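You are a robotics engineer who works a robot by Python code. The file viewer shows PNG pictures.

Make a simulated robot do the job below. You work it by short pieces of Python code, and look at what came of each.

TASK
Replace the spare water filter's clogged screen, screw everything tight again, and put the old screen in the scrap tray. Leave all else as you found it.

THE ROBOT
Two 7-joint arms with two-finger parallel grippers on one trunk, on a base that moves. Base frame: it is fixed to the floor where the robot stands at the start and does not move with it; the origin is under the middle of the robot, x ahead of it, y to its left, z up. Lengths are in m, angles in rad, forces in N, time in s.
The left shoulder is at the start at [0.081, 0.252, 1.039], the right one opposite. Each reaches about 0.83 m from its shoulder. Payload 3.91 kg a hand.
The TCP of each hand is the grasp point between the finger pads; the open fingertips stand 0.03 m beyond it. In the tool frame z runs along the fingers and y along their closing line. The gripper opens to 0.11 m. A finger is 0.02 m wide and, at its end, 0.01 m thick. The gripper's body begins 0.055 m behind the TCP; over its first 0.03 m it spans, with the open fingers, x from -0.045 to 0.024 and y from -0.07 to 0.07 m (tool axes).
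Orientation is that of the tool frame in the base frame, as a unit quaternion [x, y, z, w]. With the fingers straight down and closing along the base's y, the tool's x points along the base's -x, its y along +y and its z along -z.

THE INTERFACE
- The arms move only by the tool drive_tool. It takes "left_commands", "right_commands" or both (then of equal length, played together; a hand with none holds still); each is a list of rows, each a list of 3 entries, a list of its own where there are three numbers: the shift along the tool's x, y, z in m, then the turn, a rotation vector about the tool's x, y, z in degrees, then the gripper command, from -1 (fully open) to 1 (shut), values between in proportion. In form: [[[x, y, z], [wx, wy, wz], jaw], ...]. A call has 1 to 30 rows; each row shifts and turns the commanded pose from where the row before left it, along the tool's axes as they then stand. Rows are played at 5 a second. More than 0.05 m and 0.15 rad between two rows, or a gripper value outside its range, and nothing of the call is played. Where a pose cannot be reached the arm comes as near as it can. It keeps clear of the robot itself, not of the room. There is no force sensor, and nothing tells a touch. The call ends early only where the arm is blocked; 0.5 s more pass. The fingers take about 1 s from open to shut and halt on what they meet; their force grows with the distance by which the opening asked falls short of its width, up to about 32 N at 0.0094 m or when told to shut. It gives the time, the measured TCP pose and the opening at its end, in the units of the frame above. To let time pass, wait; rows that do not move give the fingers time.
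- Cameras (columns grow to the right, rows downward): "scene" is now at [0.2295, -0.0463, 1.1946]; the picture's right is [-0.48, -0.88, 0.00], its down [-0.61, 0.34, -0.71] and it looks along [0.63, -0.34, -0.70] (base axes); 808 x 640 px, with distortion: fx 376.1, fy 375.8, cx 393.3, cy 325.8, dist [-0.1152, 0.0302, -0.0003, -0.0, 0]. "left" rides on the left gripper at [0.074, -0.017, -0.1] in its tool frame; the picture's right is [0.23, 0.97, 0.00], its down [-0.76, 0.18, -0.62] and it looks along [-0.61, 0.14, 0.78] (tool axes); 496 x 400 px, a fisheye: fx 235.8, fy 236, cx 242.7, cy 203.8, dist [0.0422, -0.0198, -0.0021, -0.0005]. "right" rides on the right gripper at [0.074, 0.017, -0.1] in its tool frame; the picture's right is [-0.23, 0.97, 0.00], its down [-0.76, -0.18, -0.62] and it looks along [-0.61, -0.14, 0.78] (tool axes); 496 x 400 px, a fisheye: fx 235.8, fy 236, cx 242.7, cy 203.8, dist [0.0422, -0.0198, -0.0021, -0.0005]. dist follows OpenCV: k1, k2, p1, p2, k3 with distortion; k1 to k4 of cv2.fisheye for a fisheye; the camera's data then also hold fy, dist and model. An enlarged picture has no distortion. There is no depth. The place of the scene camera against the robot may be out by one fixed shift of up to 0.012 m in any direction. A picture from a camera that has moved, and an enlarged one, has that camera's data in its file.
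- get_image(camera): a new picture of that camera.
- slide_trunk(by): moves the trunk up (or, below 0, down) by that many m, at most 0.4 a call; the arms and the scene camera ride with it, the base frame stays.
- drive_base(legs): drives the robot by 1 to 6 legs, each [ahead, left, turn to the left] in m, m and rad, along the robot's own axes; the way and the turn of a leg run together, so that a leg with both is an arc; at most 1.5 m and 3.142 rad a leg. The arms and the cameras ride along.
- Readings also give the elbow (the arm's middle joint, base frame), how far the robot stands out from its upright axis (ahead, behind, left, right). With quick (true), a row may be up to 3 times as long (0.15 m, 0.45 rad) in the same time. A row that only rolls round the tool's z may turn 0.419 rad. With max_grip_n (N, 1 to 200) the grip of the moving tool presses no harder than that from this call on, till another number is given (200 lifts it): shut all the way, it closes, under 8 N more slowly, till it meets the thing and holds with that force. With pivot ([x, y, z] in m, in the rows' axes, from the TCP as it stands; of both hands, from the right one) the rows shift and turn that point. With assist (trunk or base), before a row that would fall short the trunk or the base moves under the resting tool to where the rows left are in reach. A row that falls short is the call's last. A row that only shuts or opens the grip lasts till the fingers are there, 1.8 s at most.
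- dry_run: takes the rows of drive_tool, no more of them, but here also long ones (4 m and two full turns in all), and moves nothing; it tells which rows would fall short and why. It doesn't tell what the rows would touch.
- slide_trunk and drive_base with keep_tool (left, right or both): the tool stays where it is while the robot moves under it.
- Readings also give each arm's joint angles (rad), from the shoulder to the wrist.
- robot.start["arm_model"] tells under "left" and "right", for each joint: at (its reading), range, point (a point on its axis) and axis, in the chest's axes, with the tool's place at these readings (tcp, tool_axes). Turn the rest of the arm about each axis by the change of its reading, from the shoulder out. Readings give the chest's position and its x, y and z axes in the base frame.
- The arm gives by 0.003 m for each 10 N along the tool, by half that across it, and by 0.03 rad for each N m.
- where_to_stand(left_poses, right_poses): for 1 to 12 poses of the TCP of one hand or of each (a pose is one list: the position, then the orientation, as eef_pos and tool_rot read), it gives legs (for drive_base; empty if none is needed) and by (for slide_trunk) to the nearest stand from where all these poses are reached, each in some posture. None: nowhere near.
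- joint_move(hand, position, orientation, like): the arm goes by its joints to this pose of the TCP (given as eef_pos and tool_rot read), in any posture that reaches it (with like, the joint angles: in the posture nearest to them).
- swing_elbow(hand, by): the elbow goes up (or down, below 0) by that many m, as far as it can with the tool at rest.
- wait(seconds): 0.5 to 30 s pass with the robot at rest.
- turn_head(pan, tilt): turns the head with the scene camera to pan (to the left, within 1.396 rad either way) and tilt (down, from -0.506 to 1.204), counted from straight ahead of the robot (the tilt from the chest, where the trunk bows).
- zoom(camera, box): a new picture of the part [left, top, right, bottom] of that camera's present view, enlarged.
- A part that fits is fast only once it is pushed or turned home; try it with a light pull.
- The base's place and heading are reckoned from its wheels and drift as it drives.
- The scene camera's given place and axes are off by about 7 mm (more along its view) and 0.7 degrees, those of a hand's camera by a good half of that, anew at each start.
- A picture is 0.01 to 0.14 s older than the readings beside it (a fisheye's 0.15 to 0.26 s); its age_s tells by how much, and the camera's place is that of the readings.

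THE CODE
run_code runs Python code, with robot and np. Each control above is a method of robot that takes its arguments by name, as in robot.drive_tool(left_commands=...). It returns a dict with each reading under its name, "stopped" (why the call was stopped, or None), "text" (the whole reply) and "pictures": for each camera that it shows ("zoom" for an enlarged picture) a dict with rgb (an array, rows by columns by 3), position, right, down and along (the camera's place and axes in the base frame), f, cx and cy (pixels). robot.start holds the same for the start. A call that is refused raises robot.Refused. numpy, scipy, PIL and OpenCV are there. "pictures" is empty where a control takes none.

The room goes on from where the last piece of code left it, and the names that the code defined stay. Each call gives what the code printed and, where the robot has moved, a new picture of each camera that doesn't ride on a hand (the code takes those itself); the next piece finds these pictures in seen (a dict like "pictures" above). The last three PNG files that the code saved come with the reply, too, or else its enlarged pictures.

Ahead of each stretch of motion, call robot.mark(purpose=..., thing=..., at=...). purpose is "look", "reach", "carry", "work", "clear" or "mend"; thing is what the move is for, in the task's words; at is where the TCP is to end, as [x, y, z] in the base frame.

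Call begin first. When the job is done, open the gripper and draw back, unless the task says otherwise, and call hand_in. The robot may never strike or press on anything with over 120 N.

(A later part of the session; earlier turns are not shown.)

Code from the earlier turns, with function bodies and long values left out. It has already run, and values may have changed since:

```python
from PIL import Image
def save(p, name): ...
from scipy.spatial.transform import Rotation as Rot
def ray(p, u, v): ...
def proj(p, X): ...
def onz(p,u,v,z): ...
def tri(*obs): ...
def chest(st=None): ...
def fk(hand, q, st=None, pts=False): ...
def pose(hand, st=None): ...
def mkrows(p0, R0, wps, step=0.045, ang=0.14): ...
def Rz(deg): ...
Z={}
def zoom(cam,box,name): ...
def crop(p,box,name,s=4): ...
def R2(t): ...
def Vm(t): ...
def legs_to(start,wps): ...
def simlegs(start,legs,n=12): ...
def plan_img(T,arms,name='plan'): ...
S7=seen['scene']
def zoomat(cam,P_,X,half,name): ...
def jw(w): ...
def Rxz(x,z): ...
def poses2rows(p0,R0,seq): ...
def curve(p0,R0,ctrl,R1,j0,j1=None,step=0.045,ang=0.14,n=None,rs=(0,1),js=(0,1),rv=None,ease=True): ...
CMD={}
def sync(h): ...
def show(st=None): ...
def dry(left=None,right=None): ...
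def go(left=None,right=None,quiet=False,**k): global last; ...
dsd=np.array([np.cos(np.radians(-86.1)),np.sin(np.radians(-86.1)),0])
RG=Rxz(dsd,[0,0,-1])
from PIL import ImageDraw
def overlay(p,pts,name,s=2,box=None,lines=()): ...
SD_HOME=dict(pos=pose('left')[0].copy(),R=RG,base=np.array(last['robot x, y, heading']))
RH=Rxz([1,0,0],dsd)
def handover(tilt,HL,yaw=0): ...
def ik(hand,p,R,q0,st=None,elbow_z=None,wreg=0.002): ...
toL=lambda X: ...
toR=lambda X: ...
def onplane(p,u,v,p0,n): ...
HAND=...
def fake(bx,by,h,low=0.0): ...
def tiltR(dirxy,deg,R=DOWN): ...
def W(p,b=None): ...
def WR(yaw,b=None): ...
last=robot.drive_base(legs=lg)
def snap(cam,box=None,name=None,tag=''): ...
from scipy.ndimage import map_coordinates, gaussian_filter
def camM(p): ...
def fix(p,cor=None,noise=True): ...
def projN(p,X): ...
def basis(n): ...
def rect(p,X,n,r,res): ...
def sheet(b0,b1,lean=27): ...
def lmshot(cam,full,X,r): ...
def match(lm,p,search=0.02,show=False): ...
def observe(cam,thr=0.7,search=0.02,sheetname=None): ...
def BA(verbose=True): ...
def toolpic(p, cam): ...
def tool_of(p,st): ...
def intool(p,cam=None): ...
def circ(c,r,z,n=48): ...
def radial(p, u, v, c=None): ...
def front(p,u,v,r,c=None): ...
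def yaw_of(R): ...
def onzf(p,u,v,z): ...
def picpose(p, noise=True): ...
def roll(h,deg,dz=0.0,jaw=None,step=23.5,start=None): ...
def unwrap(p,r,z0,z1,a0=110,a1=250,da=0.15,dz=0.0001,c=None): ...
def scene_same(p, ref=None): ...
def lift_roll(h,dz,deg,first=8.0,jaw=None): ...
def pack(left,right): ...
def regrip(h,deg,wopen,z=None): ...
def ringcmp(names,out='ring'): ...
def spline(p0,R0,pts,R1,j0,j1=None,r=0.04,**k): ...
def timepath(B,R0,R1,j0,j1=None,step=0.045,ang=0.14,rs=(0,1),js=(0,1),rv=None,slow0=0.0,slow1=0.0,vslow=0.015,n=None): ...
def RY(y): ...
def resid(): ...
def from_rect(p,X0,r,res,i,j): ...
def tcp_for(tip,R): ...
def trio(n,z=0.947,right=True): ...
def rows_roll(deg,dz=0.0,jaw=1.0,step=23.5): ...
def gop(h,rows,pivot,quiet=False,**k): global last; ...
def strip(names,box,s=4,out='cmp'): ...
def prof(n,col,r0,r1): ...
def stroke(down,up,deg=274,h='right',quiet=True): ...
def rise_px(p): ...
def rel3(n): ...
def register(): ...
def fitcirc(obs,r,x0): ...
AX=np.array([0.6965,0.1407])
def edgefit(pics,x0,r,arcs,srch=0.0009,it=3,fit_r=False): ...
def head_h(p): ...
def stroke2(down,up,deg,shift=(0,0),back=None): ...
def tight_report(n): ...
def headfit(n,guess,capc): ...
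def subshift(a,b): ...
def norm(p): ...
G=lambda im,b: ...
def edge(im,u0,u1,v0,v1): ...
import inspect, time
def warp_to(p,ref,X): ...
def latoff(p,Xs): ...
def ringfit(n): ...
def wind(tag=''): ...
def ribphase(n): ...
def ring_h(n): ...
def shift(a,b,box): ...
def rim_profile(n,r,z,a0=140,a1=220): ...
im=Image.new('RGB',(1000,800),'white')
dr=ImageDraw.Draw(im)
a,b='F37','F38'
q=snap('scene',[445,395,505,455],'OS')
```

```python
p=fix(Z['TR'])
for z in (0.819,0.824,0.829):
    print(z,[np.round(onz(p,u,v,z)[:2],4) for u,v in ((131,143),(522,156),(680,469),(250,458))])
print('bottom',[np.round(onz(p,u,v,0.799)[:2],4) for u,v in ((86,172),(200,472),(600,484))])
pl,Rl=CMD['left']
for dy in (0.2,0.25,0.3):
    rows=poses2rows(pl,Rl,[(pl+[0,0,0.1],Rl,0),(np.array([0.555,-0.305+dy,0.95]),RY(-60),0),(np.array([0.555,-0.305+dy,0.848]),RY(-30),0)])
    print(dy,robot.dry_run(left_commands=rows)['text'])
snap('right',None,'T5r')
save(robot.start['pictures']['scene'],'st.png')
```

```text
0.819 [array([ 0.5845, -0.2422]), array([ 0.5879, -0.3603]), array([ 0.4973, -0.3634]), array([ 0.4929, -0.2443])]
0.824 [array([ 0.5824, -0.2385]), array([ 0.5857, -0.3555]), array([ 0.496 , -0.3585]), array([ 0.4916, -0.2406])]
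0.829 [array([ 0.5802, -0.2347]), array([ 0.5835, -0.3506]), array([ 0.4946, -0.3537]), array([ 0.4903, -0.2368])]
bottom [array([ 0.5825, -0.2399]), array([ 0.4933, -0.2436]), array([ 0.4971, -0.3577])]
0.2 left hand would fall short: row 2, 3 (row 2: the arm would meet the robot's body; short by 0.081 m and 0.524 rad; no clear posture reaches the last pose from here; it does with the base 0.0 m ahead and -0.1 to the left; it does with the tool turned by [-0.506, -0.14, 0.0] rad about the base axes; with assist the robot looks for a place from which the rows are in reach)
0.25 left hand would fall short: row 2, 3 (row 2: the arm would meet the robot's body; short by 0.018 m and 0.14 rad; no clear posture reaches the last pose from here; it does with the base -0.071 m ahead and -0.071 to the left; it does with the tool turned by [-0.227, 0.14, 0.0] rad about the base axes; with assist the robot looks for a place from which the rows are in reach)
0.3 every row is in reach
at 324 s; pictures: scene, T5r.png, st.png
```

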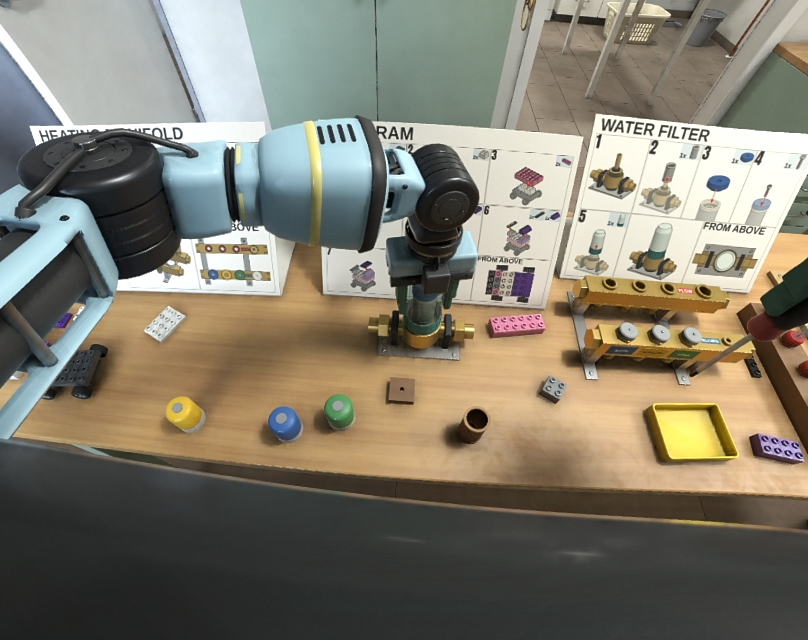

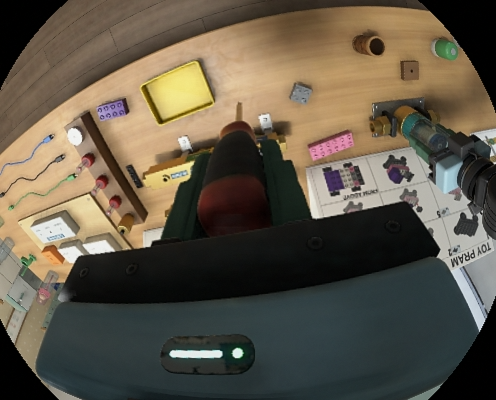

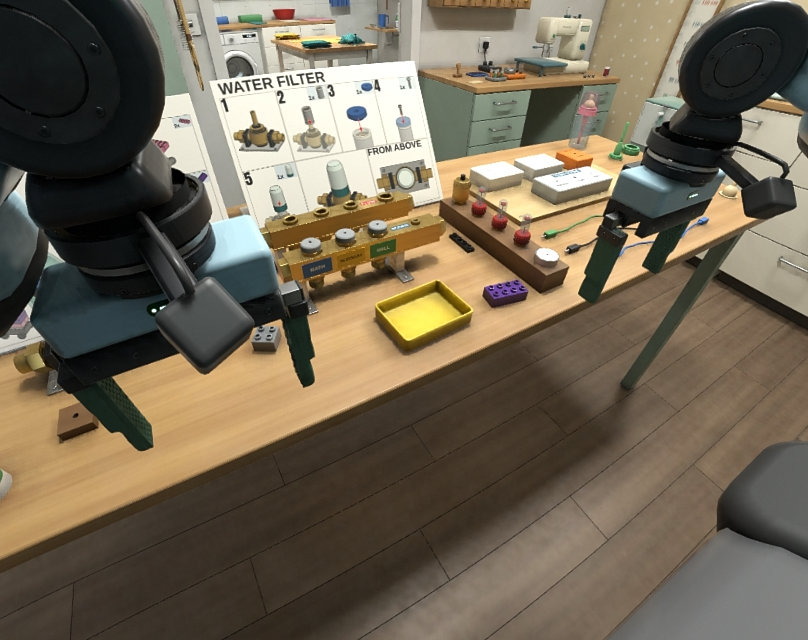

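```python
pl,Rl=CMD['left']; OPN=np.array([0.532,0.060])
rv=[0,0,-np.radians(100)]
R1=Rl*Rot.from_rotvec(rv)
sl=spline(pl,Rl,[(pl[0],pl[1],1.03),(0.60,0.095,1.02),(OPN[0],OPN[1],0.96),(OPN[0],OPN[1],0.853)],R1,jw(0.08),jw(0.062),r=[0.04,0.04,0.04],rv=rv,rs=(0.0,0.88),js=(0.35,0.7),slow1=0.005)
def fing_clear(seq,c,r,ztop):
    out=[]
    for p,R,j in seq:
        w=(1-j)/2*0.11; pts=np.array([[x,s*(w/2+t),z] for x in (-0.01,0,0.01) for s in (-1,1) for t in (0,0.012) for z in np.linspace(-0.05,0.03,9)])
        G=p+R.apply(pts); d=np.hypot(np.clip(np.hypot(G[:,0]-c[0],G[:,1]-c[1])-r,0,None),np.clip(G[:,2]-ztop,0,None)); out.append(d.min())
    return np.round(np.array(out)*1000)
print(yaw_of(R1),len(sl),fing_clear(sl,AX,0.0285,0.966),fing_clear(sl,OPN,0.019,0.861))
sl=[(pl,Rl,jw(0.08))]+sl
t=dry(left=sl)
if 'every row is in reach' in t and fing_clear(sl,AX,0.0285,0.966).min()>7:
    robot.mark(purpose='clear',thing='filter bowl',at=[0.696,0.14,1.0])
    go(left=sl[:1],quiet=True)
    robot.mark(purpose='reach',thing='old screen',at=[0.532,0.06,0.853])
    go(left=sl[1:])
    time.sleep(0.3); snap('left',None,'T6l'); snap('scene',[365,255,495,365],'T6')
```

```text
-69.99999999999997 15 [ 11.  11.  12.  28.  32.  35.  43.  56.  73.  91. 105. 110. 111. 111.
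 111.] [161. 177. 189. 188. 170. 151. 134. 118. 102.  84.  62.  37.  15.  12.
  12.]
rows 16 every row is in reach
left: [0.5295 0.0606 0.8512] w=0.0619 q=[1.539, -0.033, -1.845, 1.618, 1.258, -1.335, 0.55] err(mm)=[-2.5  0.6 -1.8] rot(deg)=[ 0.07  0.09 -0.21]
right: [ 0.5536 -0.1814  1.1495] w=0.0288 q=[2.011, 1.22, -1.393, 2.159, 1.815, -1.819, 0.983] err(mm)=[ 0.1  2.1 -0.5] rot(deg)=[-0.01 -0.23 -0.17]
t 328.6 chest [0.2185, 0.1588, 1.2324] stopped None [("left joints allow a turn about the tool's z of", [3.491, -2.967])]
at 329 s; pictures: scene, T6l.png, T6.png
```

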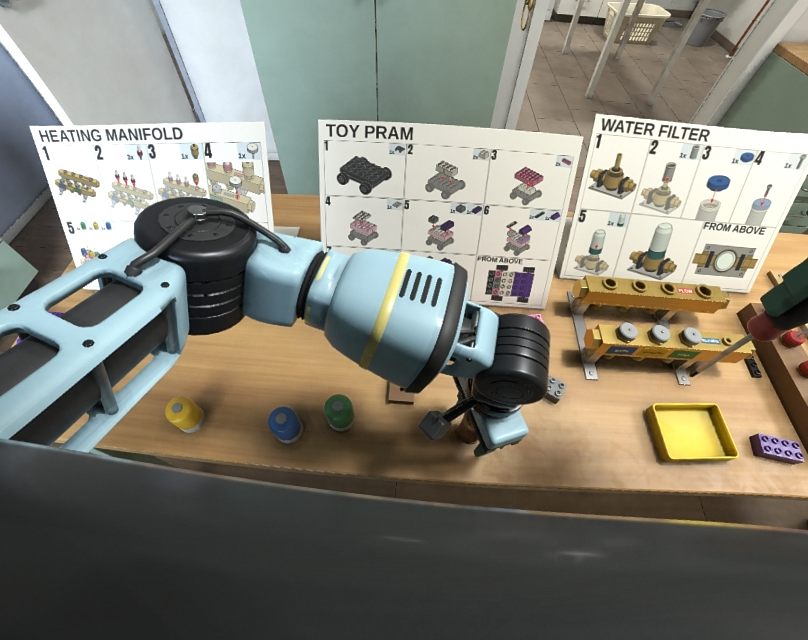

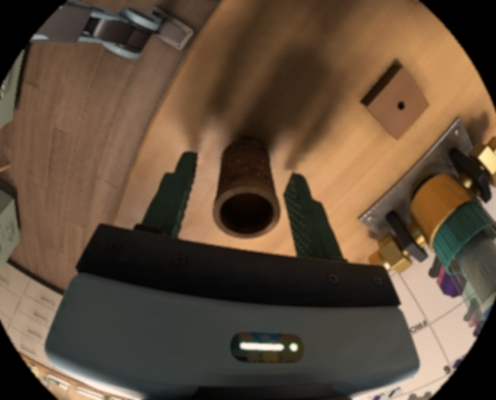

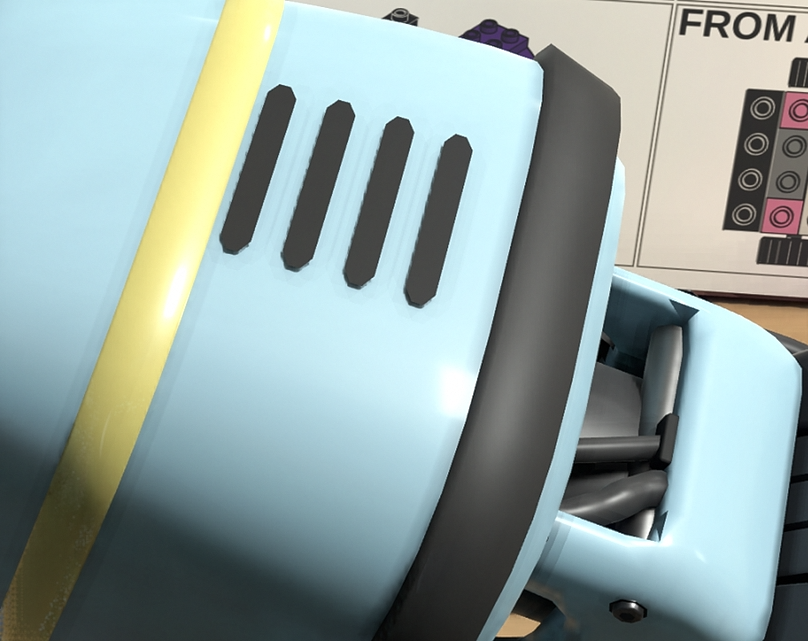

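```python
pl,Rl=CMD['left']
go(left=[(pl,Rl,1.0)],max_grip_n=16)
print(last['left_elbow'])
if 0.033<last['left_width']<0.041:
    robot.mark(purpose='carry',thing='old screen to the scrap tray',at=[0.539,-0.298,0.855])
    sl=curve(pl,Rl,[pl+[0,0,0.04],pl+[0.008,0.0,0.07]],RY(-45),1.0,rs=(0.1,1),step=0.03)
    go(left=sl)
    b=np.array(last['robot x, y, heading'])
    legs=legs_to(b,[(b[0],b[1]-0.355,b[2])]); print(legs)
    last=robot.drive_base(legs=legs); print(last['text'][:600]); sync('left'); sync('right'); show()
    time.sleep(0.4); snap('left',None,'T7l'); snap('scene',None,'T7')
```

```text
left: [0.5283 0.0604 0.8523] w=0.0373 q=[1.539, -0.035, -1.843, 1.62, 1.258, -1.337, 0.552] err(mm)=[-3.7  0.4 -0.7] rot(deg)=[ 0.07  0.09 -0.21]
right: [ 0.5536 -0.1815  1.1493] w=0.0288 q=[2.011, 1.22, -1.395, 2.159, 1.815, -1.819, 0.983] err(mm)=[ 0.1  2.  -0.7] rot(deg)=[-0.01 -0.23 -0.17]
t 330.1 chest [0.2185, 0.1587, 1.2324] stopped None [("left joints allow a turn about the tool's z of", [3.491, -2.967])]
[0.561, 0.3561, 1.1224]
left: [0.5395 0.061  0.9223] w=0.0372 q=[1.62, -0.003, -1.712, 1.698, 1.34, -1.459, 0.988] err(mm)=[-0.5  1.  -0.7] rot(deg)=[0.   0.   0.08]
right: [ 0.5537 -0.1815  1.1492] w=0.0288 q=[2.009, 1.22, -1.395, 2.159, 1.813, -1.817, 0.983] err(mm)=[ 0.2  2.  -0.8] rot(deg)=[-0.01 -0.23 -0.17]
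t 331.4 chest [0.2183, 0.1588, 1.2328] stopped None [("left joints allow a turn about the tool's z of", [4.014, -2.269])]
[[0.01738803993644151, -0.35457390776419057, 0.0]]
time: 335.1
left_eef_pos: [0.5383, -0.2871, 0.9222]
left_tool_rot: [0.386, 0.922, 0.0, 0.001]
left_width: 0.0372
left_joint angles: [1.62, -0.003, -1.714, 1.7, 1.339, -1.459, 0.986]
left_elbow: [0.5722, 0.0185, 1.1551]
right_eef_pos: [0.5509, -0.529, 1.1498]
right_tool_rot: [0.028, 1.0, 0.0, 0.001]
right_width: 0.0288
right_joint angles: [2.009, 1.22, -1.395, 2.159, 1.813, -1.817, 0.983]
right_elbow: [0.3507, -0.7508, 1.26]
trunk travel left (down, up): [-0.481, 0.033]
robot x, y, heading: [0.2082, -0.1876, -0.047]
stands out: [0.42, 0.28, 0.309, 0.623]
chest position: [0.2191, -0.1879, 1.2319
left: [ 0.5383 -0.2871  0.9222] w=0.0372 q=[1.62, -0.003, -1.714, 1.7, 1.339, -1.459, 0.986] err(mm)=[0. 0. 0.] rot(deg)=[0. 0. 0.]
right: [ 0.5509 -0.529   1.1498] w=0.0288 q=[2.009, 1.22, -1.395, 2.159, 1.813, -1.817, 0.983] err(mm)=[0. 0. 0.] rot(deg)=[0. 0. 0.]
t 335.1 chest [0.2191, -0.1879, 1.2319] stopped None []
at 335 s; pictures: scene, T7l.png, T7.png
```

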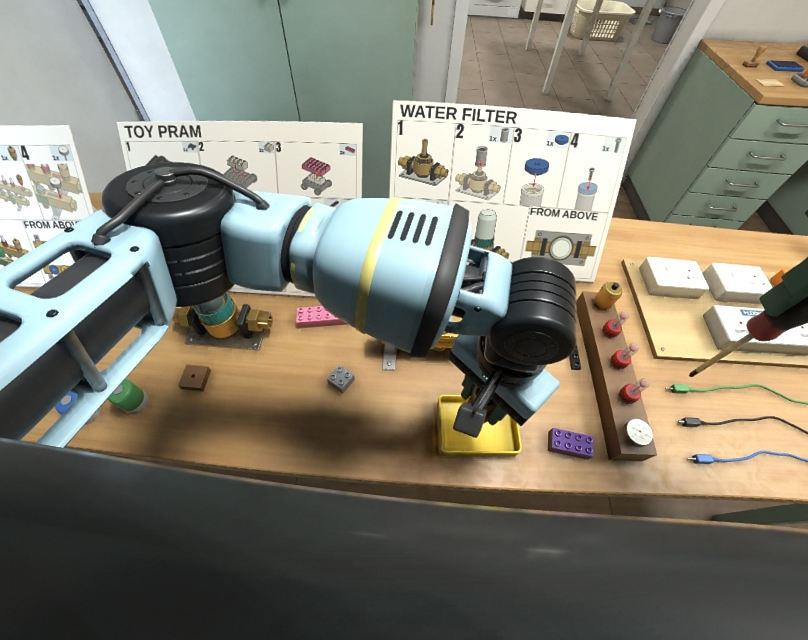

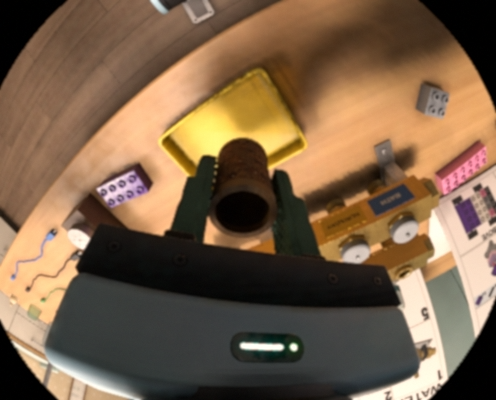

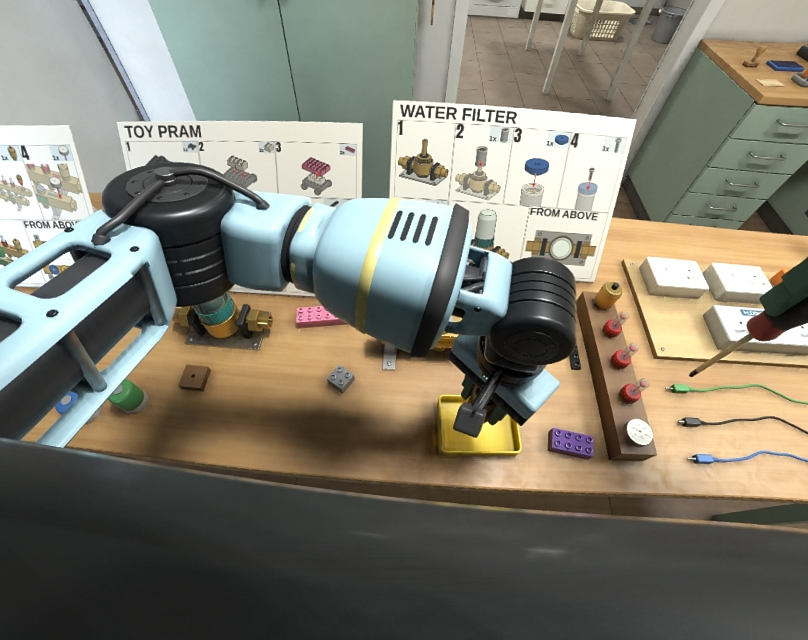

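```python
pl_=fix(Z['T7l']); ps_=fix(Z['T7'])
A=[onz(pl_,u,v,0.824) for u,v in ((263,66),(157,137),(309,147))]; print(np.round(A,4),'centre',np.round((A[1]+A[2])/2,4))
B=[onz(ps_,u,v,0.824) for u,v in ((438,394),(438,454),(523,456))]; print(np.round(B,4),'centre',np.round((B[0]+B[2])/2,4))
TC=((A[1]+A[2])/2+(B[0]+B[2])/2)[:2]/2
pl,Rl=CMD['left']
sl=spline(pl,Rl,[(TC[0],TC[1],0.89),(TC[0],TC[1],0.855)],RY(-20),1.0,r=0.02,rs=(0,0.8),slow1=0.012,vslow=0.008,step=0.025)
for s in sl: print(np.round(s[0],4),round(yaw_of(s[1]),1))
dry(left=sl)
```

```text
[[ 0.4935 -0.2399  0.824 ]
 [ 0.4937 -0.3555  0.824 ]
 [ 0.5809 -0.239   0.824 ]] centre [ 0.5373 -0.2972  0.824 ]
[[ 0.5821 -0.2379  0.824 ]
 [ 0.489  -0.2375  0.824 ]
 [ 0.491  -0.3613  0.824 ]] centre [ 0.5365 -0.2996  0.824 ]
[ 0.5379 -0.2904  0.9129] -40.9
[ 0.5373 -0.295   0.8982] -33.7
[ 0.537  -0.2978  0.8823] -26.3
[ 0.5369 -0.2984  0.8701] -20.6
[ 0.5369 -0.2984  0.8624] -20.0
[ 0.5369 -0.2984  0.855 ] -20.0
rows 6 every row is in reach
at 335 s; pictures: scene
```

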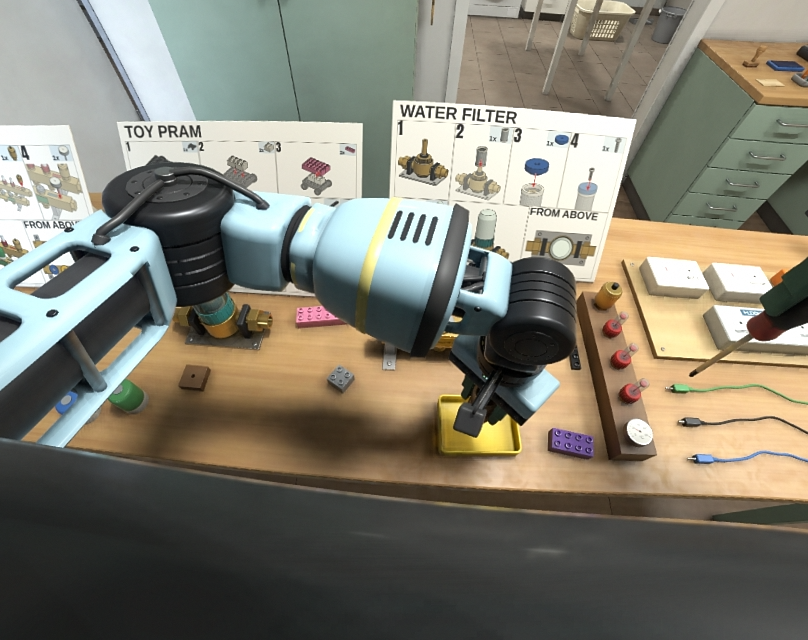

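```python
go(left=sl)
time.sleep(0.3); snap('left',[150,70,330,250],'T8l'); snap('right',None,'T8r')
```

```text
left: [ 0.5363 -0.2998  0.8571] w=0.0372 q=[1.473, -0.044, -1.756, 1.569, 1.21, -1.41, 1.374] err(mm)=[-0.6 -1.4  2.1] rot(deg)=[-0.07  0.25 -0.15]
right: [ 0.5516 -0.5305  1.15  ] w=0.0288 q=[2.009, 1.22, -1.395, 2.159, 1.813, -1.817, 0.983] err(mm)=[ 0.7 -1.5  0.2] rot(deg)=[0. 0. 0.]
t 336.8 chest [0.2192, -0.1879, 1.233] stopped None [("left joints allow a turn about the tool's z of", [4.363, -2.094])]
at 337 s; pictures: scene, T8l.png, T8r.png
```

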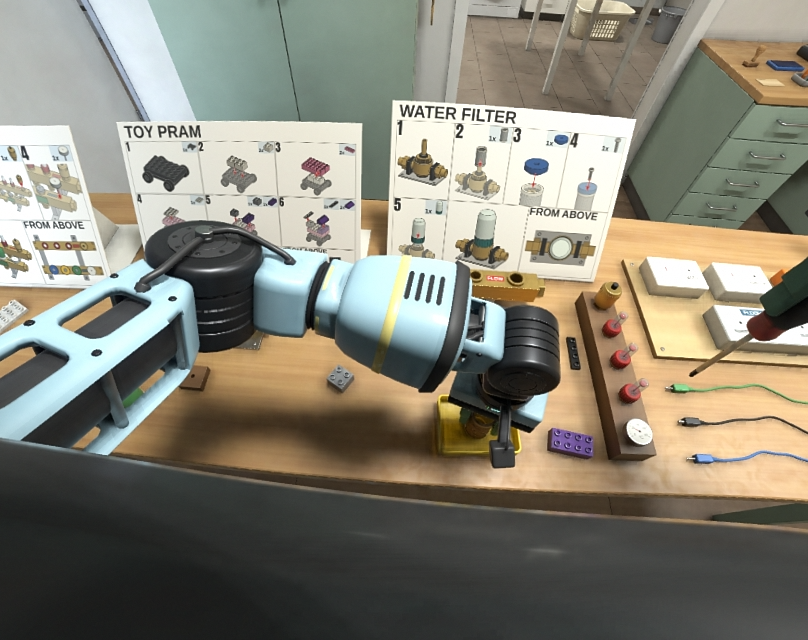

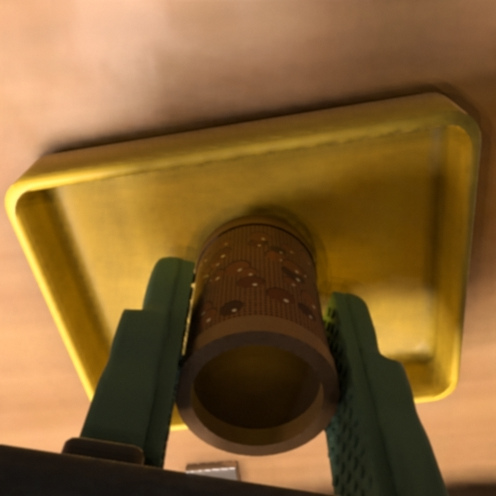

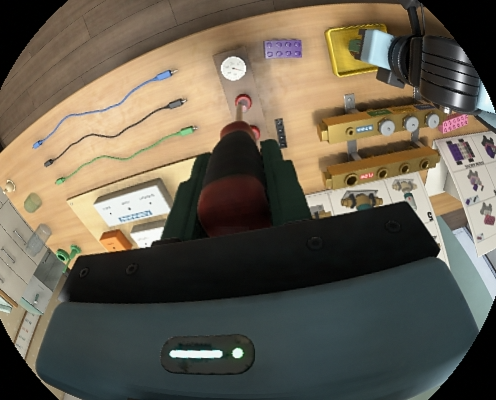

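```python
pl,Rl=CMD['left']
LC=W((0.35,0.28,1.14))
sl=[(pl,Rl,jw(0.062))]+spline(pl,Rl,[pl+[0,0,0.09],W((0.36,0.05,1.08)),LC],WR(0),jw(0.062),jw(0.055),r=[0.05,0.1],rs=(0.1,0.9),slow0=0.01)
t=dry(left=sl)
if 'every row is in reach' in t:
    robot.mark(purpose='clear',thing='old screen in the scrap tray',at=[float(x) for x in LC])
    go(left=sl)
    time.sleep(0.3); snap('scene',[420,360,540,470],'T9'); snap('scene',[150,250,290,380],'T9f')
print(SD_HOME); print(HAND); print(S7['position'],S7['along'],dsd,RG.as_matrix().round(3),RH.as_matrix().round(3))
```

```text
rows 15 every row is in reach
left: [0.5699 0.0736 1.1395] w=0.0554 q=[1.85, 1.108, -1.23, 2.232, 1.799, -1.841, 1.157] err(mm)=[-1.1 -1.7 -0.5] rot(deg)=[-0.23 -0.11 -0.06]
right: [ 0.5516 -0.5304  1.1499] w=0.0288 q=[2.011, 1.22, -1.395, 2.159, 1.815, -1.819, 0.983] err(mm)=[ 0.7 -1.4  0.1] rot(deg)=[0. 0. 0.]
t 340.5 chest [0.2193, -0.1877, 1.2327] stopped None [("left joints allow a turn about the tool's z of", [4.189, -1.745])]
{'pos': array([1.0794, 0.3524, 0.8299]), 'R': Rotation.from_matrix(array([[ 0.068 , -0.9977,  0.    ],
                            [-0.9977, -0.068 ,  0.    ],
                            [ 0.    , -0.    , -1.    ]])), 'base': array([ 1.5148,  0.4437, -3.122 ])}
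{'relp': array([-0.0562,  0.0009,  0.0175]), 'relR': Rotation.from_matrix(array([[ 0.0069,  0.0097,  0.9999],
                            [-1.    ,  0.0059,  0.0068],
                            [-0.0058, -0.9999,  0.0098]])), 'qL': [1.299, 0.771, -1.251, 2.264, 1.323, -1.068, -0.131], 'qR': [1.197, 0.661, -1.121, 2.183, 1.414, -1.021, 1.269], 'L': (array([1.1736, 0.3892, 1.0023]), Rotation.from_matrix(array([[ 0.0606, -0.9972, -0.0444],
                            [-0.7678, -0.075 ,  0.6363],
                            [-0.6378, -0.0045, -0.7702]]))), 'R': (array([1.1685, 0.4434, 1.0247]), Rotation.from_matrix(array([[ 0.9978,  0.0391,  0.0534],
                            [ 0.066 , -0.6442, -0.762 ],
                            [ 0.0046,  0.7639, -0.6454]]))), 'base': array([ 1.5148,  0.4438, -3.122 ])}
[1.3813 0.4335 1.3774] [-0.5372 -0.0635 -0.8411] [ 0.068  -0.9977  0.    ] [[ 0.068 -0.998  0.   ]
 [-0.998 -0.068  0.   ]
 [ 0.    -0.    -1.   ]] [[ 0.998  0.     0.068]
 [ 0.068  0.    -0.998]
 [ 0.     1.     0.   ]]
at 340 s; pictures: scene, T9.png, T9f.png
```

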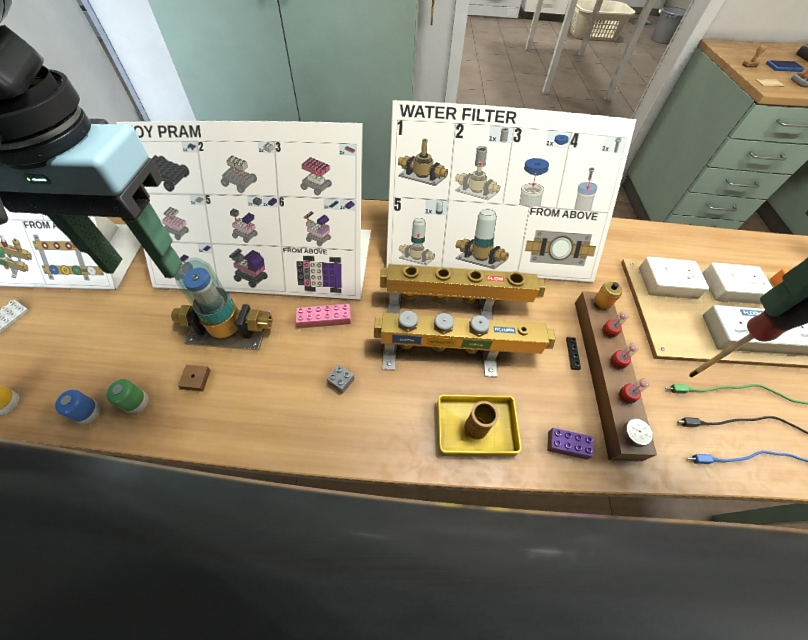

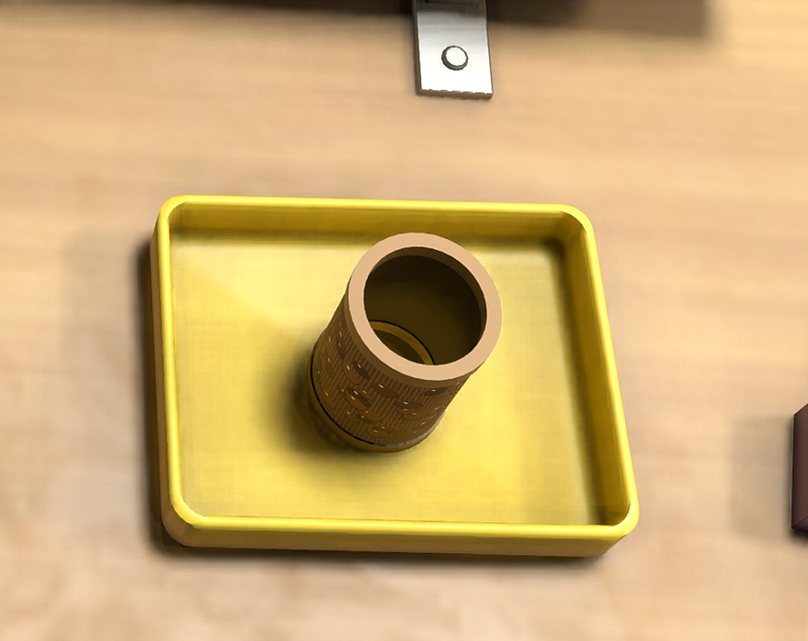

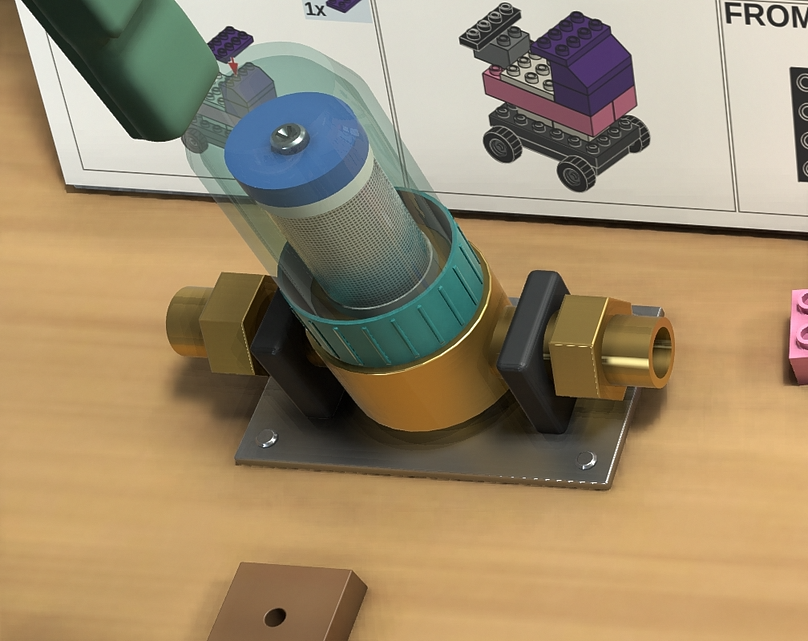

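```python
t0=fix(Z['T0']); print('manifold sheet foot corner now',onz(t0,299,227,0.801))
s7=S7; save(S7,'s7.png'); 
# map: first-trip frame -> present frame, from the bench's left end
th=np.radians(-1.4); c_old=np.array([0.48,0.94]); c_new=np.array([0.451,0.915])
o2n=lambda w:(*(c_new+R2(th)@(np.array(w[:2])-c_old)),w[2]+th)
n2o=lambda w:np.r_[c_old+R2(-th)@(np.array(w[:2])-c_new),w[2]-th]
wps=[o2n(w) for w in [(0.2,1.29,0),(0.73,1.37,np.radians(-75)),(1.255,1.15,np.radians(-135)),(1.49,0.45,np.radians(-180))]]
print(np.round(wps,3))
b=np.array(last['robot x, y, heading']); legs=legs_to(b,wps); print(np.round(legs,3))
T=np.array([n2o(c) for c in simlegs(b,legs)])
def rf(p): return R2(-b[2])@(np.array(p[:2])-b[:2])
arms=[[(0,0.25),rf(last['left_elbow']),rf(last['left_eef_pos'])],[(0,-0.25),rf(last['right_elbow']),rf(last['right_eef_pos'])]]
print(arms,last['stands out'],last['left_elbow'],last['right_elbow'])
plan_img(T,arms)
```

```text
manifold sheet foot corner now [0.9649 0.411  0.801 ]
[[ 0.18   1.272 -0.024]
 [ 0.711  1.339 -1.333]
 [ 1.231  1.106 -2.381]
 [ 1.449  0.4   -3.166]]
[[-0.081  1.458  0.023]
 [ 0.4    0.415 -1.309]
 [ 0.08   0.591 -1.047]
 [ 0.052  0.756 -0.785]]
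[[(0, 0.25), array([0.2045, 0.5372]), array([0.349 , 0.2782])], [(0, -0.25), array([ 0.1673, -0.5534]), array([ 0.3591, -0.326 ])]] [0.411, 0.28, 0.608, 0.624] [0.4377, 0.3391, 1.239] [0.3493, -0.7485, 1.2596]
at 340 s; pictures: s7.png, plan.png
```

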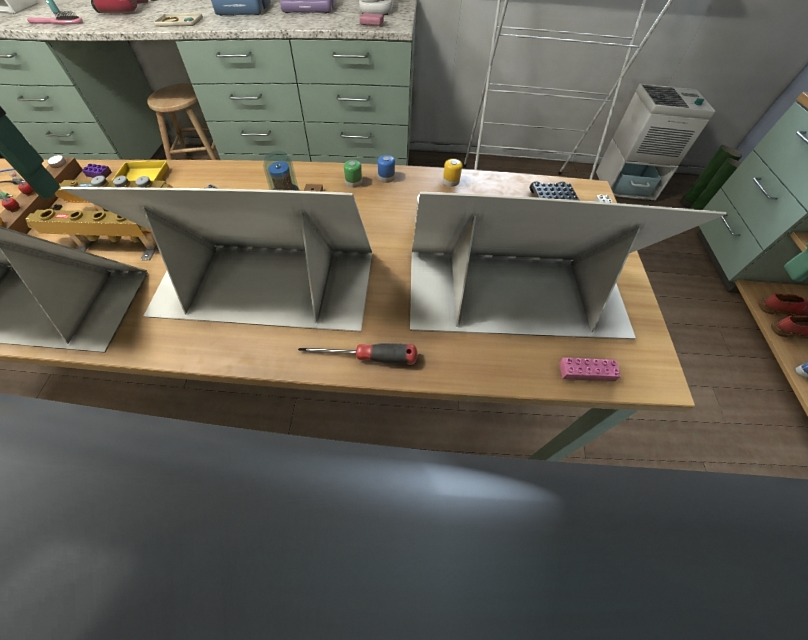

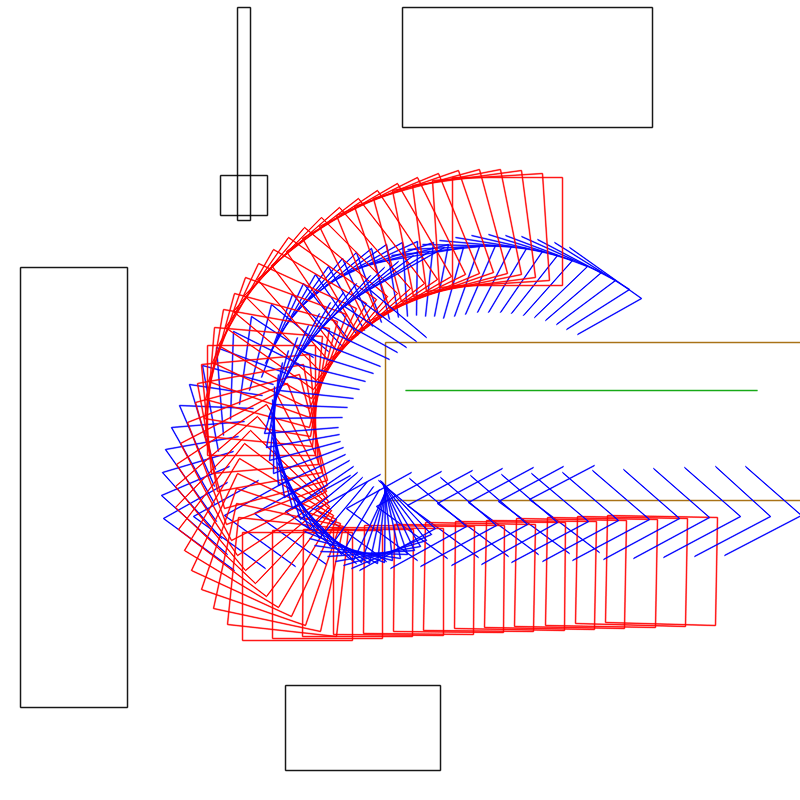

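```python
wps=[(0.18,1.245,-0.03),(0.711,1.335,-1.333),(1.231,1.106,-2.381),(1.46,0.43,-3.15)]
b=np.array(last['robot x, y, heading']); legs=legs_to(b,wps); print(np.round(legs,3))
robot.mark(purpose='carry',thing='screwdriver back to its place',at=[1.03,0.34,0.83])
last=robot.drive_base(legs=legs); print(last['stopped'],last['robot x, y, heading'],last['text'][-400:]); sync('left'); sync('right'); show()
time.sleep(0.4); snap('left',None,'U0l'); snap('right',None,'U0r'); U0=snap('scene',None,'U0')
```

```text
[[-0.083  1.431  0.017]
 [ 0.382  0.434 -1.303]
 [ 0.076  0.59  -1.048]
 [ 0.036  0.731 -0.769]]
stopped in leg 3: the robot was blocked (the scanner: something stands in the base's way); the commanded pose is now the measured one [1.1468, 1.135, -2.229] ): [-0.481, 0.034]
robot x, y, heading: [1.1468, 1.135, -2.229]
stands out: [0.411, 0.28, 0.607, 0.624]
chest position: [1.1374, 1.1297, 1.2323]
chest axes: [[-0.5901, -0.7645, -0.2597], [0.7916, -0.611, 0.0], [-0.1587, -0.2055, 0.9657]]
head pan, tilt: [0.099, 1.0]
stopped in leg 3: the robot was blocked (the scanner: something stands in the base's way); the commanded pose is now the measured one
left: [1.1519 0.6909 1.1393] w=0.0554 q=[1.85, 1.105, -1.232, 2.231, 1.798, -1.841, 1.159] err(mm)=[0. 0. 0.] rot(deg)=[0. 0. 0.]
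right: [0.6659 1.0528 1.1502] w=0.0288 q=[2.011, 1.22, -1.395, 2.159, 1.815, -1.819, 0.983] err(mm)=[0. 0. 0.] rot(deg)=[0. 0. 0.]
t 365.2 chest [1.1374, 1.1297, 1.2323] stopped stopped in leg 3: the robot was blocked (the scanner: something stands in the base's way); the commanded pose is now the measured one [('stopped in leg 3', "the robot was blocked (the scanner: something stands in the base's way); the commanded pose is now the measured one")]
at 365 s; pictures: scene, U0l.png, U0r.png, U0.png
```

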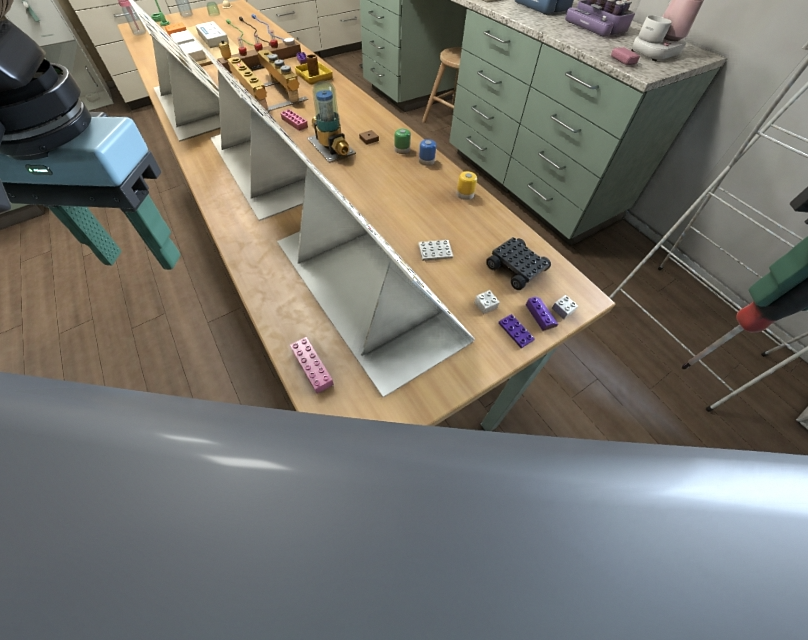

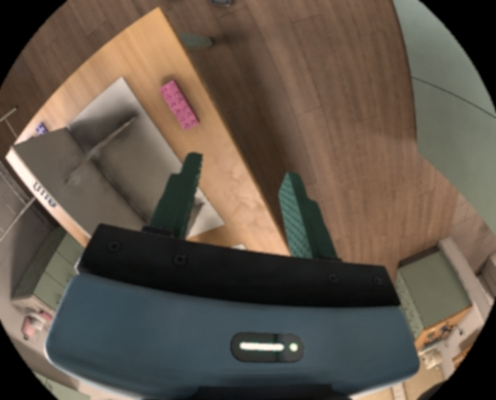

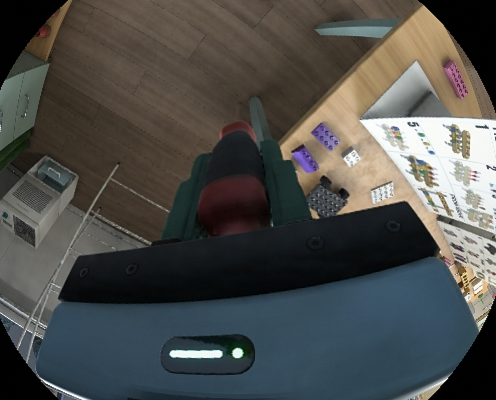

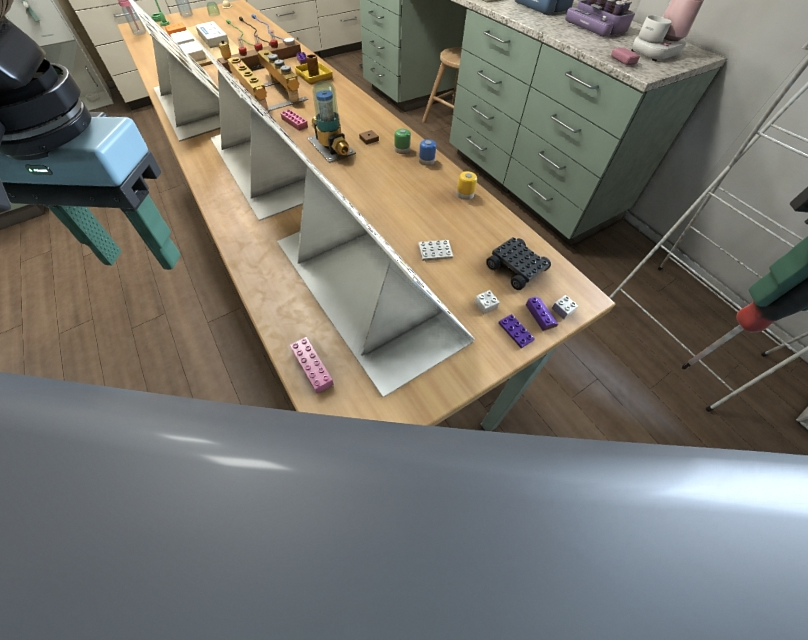

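```python
l=fix(Z['U0l']); r=fix(Z['U0r']); s=fix(Z['U0'])
print('corner L',onz(l,161,7,0.799),'R',onz(r,423,3,0.799))
print('front corner S',onz(s,615,305,0.799))
print('leg foot L',onz(l,212,42,0.0),'R',onz(r,316,30,0.0))
print('front leg foot S',onz(s,486,428,0),'R',onz(r,254,98,0))
print('rear edge',[np.round(onz(s,u,v,0.799),3) for u,v in ((295,408),(212,240),(150,100))])
print('sheet foot',[np.round(onz(s,u,v,0.801),3) for u,v in ((385,396),(278,241),(260,219),(211,137))])
print('cupboard/door foot',[np.round(onz(l,u,v,0.0),3) for u,v in ((396,10),(410,80),(417,150),(460,200))])
b=np.array(last['robot x, y, heading'])
for nm,p in (('leg',onz(l,212,42,0.0)),('corner',onz(l,161,7,0.799))): print(nm,R2(-b[2])@(p[:2]-b[:2]))
snap('left',[130,0,290,110],'U0z')
print(last['text'])
```

```text
corner L [1.0922 0.8969 0.799 ] R [1.0702 0.9039 0.799 ]
front corner S [0.4738 0.8892 0.799 ]
leg foot L [1.0611 0.8352 0.    ] R [1.0174 0.8606 0.    ]
front leg foot S [ 0.5361  0.8347 -0.    ] R [0.5332 0.8586 0.    ]
rear edge [array([1.089, 0.755, 0.799]), array([1.093, 0.305, 0.799]), array([ 1.094, -0.498,  0.799])]
sheet foot [array([0.955, 0.812, 0.801]), array([0.969, 0.391, 0.801]), array([0.978, 0.301, 0.801]), array([ 0.979, -0.122,  0.801])]
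cupboard/door foot [array([2.056, 0.715, 0.   ]), array([2.045, 0.296, 0.   ]), array([ 2.058, -0.203,  0.   ]), array([ 2.624, -0.928,  0.   ])]
leg [0.2896 0.1156]
corner [0.2217 0.1025]
time: 365.2
left_eef_pos: [1.1519, 0.6909, 1.1393]
left_tool_rot: [0.897, 0.442, -0.001, 0.001]
left_width: 0.0554
left_joint angles: [1.85, 1.105, -1.232, 2.231, 1.798, -1.841, 1.159]
left_elbow: [1.4447, 0.6488, 1.2385]
right_eef_pos: [0.6659, 1.0528, 1.1502]
right_tool_rot: [0.899, 0.437, -0.002, 0.001]
right_width: 0.0288
right_joint angles: [2.011, 1.22, -1.395, 2.159, 1.815, -1.819, 0.983]
right_elbow: [0.6006, 1.3417, 1.2581]
trunk travel left (down, up): [-0.481, 0.034]
robot x, y, heading: [1.1468, 1.135, -2.229]
stands out: [0.411, 0.28, 0.607, 0.624]
chest position: [1.1374, 1.1297, 1.2323]
chest axes: [[-0.5901, -0.7645, -0.2597], [0.7916, -0.611, 0.0], [-0.1587, -0.2055, 0.9657]]
head pan, tilt: [0.099, 1.0]
stopped in leg 3: the robot was blocked (the scanner: something stands in the base's way); the commanded pose is now the measured one
at 365 s; pictures: U0z.png
```

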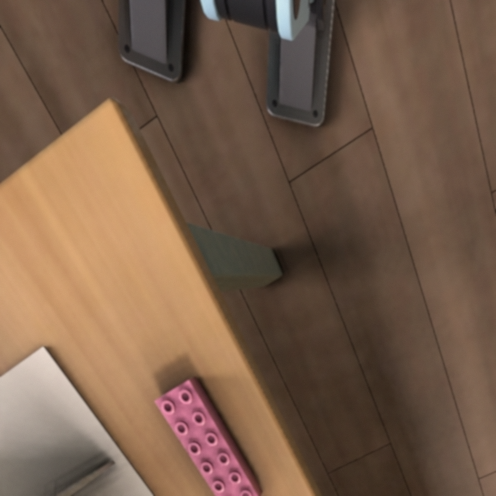

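```python
lz=fix(Z['U0z'])
for nm,(u,v,z) in dict(footR=(180,82,0.02),footL1=(270,118,0.02),footL2=(322,126,0.02),leg1=(283,275,0),leg2=(272,250,0),leg3=(262,287,0)).items():
    P=onz(lz,u,v,z); print(nm,np.round(P,3),np.round(R2(-b[2])@(P[:2]-b[:2]),3))
wps=[(1.335,1.08,-2.45),(1.48,0.42,-3.14)]
legs=legs_to(b,wps); print(np.round(legs,3)); T=simlegs(b,legs)
leg=np.array([1.05,0.85]); door=np.array([1.60,1.47])
for c in T[::2]: print(np.round(c,3),'leg',np.round(R2(-c[2])@(leg-c[:2]),3),'door',np.round(R2(-c[2])@(door-c[:2]),3),'Rhand',np.round(c[:2]+R2(c[2])@[0.359,-0.326],3))
lines=[]
for c in T[::4]:
    Pn=[np.r_[c[:2]+R2(c[2])@np.array(q),0] for q in [(0.17,0.22),(0.17,-0.22),(-0.28,-0.22),(-0.28,0.22),(0.17,0.22)]]
    lines.append([a+(b_-a)*t for a,b_ in zip(Pn[:-1],Pn[1:]) for t in np.linspace(0,1,6)])
overlay(l,[],'oU',s=2,lines=lines)
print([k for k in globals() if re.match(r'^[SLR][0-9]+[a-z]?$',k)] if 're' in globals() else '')
```

```text
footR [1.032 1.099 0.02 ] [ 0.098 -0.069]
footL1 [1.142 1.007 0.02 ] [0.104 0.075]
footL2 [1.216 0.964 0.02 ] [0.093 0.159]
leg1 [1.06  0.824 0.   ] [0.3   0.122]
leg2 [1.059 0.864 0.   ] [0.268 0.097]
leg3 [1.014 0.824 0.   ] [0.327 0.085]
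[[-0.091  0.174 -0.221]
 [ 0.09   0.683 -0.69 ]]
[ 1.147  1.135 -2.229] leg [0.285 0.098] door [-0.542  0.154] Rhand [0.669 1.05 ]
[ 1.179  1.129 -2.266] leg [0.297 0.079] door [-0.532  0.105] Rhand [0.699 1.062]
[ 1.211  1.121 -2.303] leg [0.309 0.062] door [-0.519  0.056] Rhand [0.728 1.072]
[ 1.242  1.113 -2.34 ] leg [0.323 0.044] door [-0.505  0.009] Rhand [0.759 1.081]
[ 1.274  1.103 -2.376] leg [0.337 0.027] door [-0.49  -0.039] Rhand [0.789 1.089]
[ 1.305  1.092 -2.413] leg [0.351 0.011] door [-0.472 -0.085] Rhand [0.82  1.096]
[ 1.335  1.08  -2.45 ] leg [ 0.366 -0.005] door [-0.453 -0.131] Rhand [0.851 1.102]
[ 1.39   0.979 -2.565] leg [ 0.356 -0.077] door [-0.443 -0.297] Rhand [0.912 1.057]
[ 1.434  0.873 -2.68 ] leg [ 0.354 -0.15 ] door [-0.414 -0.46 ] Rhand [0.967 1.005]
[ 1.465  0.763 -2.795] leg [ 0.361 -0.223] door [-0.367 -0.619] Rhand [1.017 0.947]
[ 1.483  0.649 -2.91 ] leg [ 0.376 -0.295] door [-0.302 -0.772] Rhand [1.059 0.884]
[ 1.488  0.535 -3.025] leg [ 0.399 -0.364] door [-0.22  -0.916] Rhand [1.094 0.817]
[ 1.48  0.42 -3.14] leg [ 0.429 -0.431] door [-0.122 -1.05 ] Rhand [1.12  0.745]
at 365 s; pictures: oU.png
```

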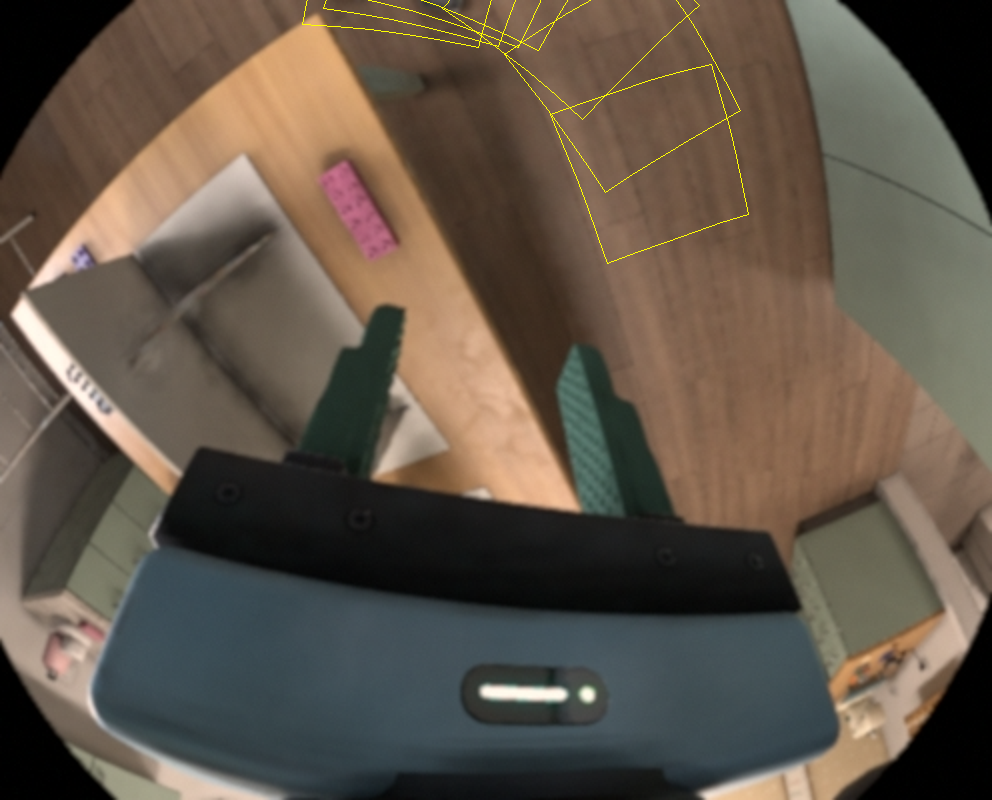

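```python
robot.mark(purpose='carry',thing='screwdriver back to its place',at=[1.04,0.33,0.83])
last=robot.drive_base(legs=legs); print(last['stopped'],last['robot x, y, heading']); sync('left'); sync('right'); show()
time.sleep(0.4); snap('left',None,'U1l'); snap('right',None,'U1r'); U1=snap('scene',None,'U1')
```

```text
None [1.4836, 0.4211, -3.12]
left: [1.1424 0.1394 1.1385] w=0.0554 q=[1.85, 1.105, -1.232, 2.231, 1.798, -1.841, 1.159] err(mm)=[0. 0. 0.] rot(deg)=[0. 0. 0.]
right: [1.1214 0.7428 1.1508] w=0.0288 q=[2.011, 1.22, -1.395, 2.159, 1.815, -1.819, 0.983] err(mm)=[0. 0. 0.] rot(deg)=[0. 0. 0.]
t 373.5 chest [1.4761, 0.4226, 1.2332] stopped None []
at 374 s; pictures: scene, U1l.png, U1r.png, U1.png
```

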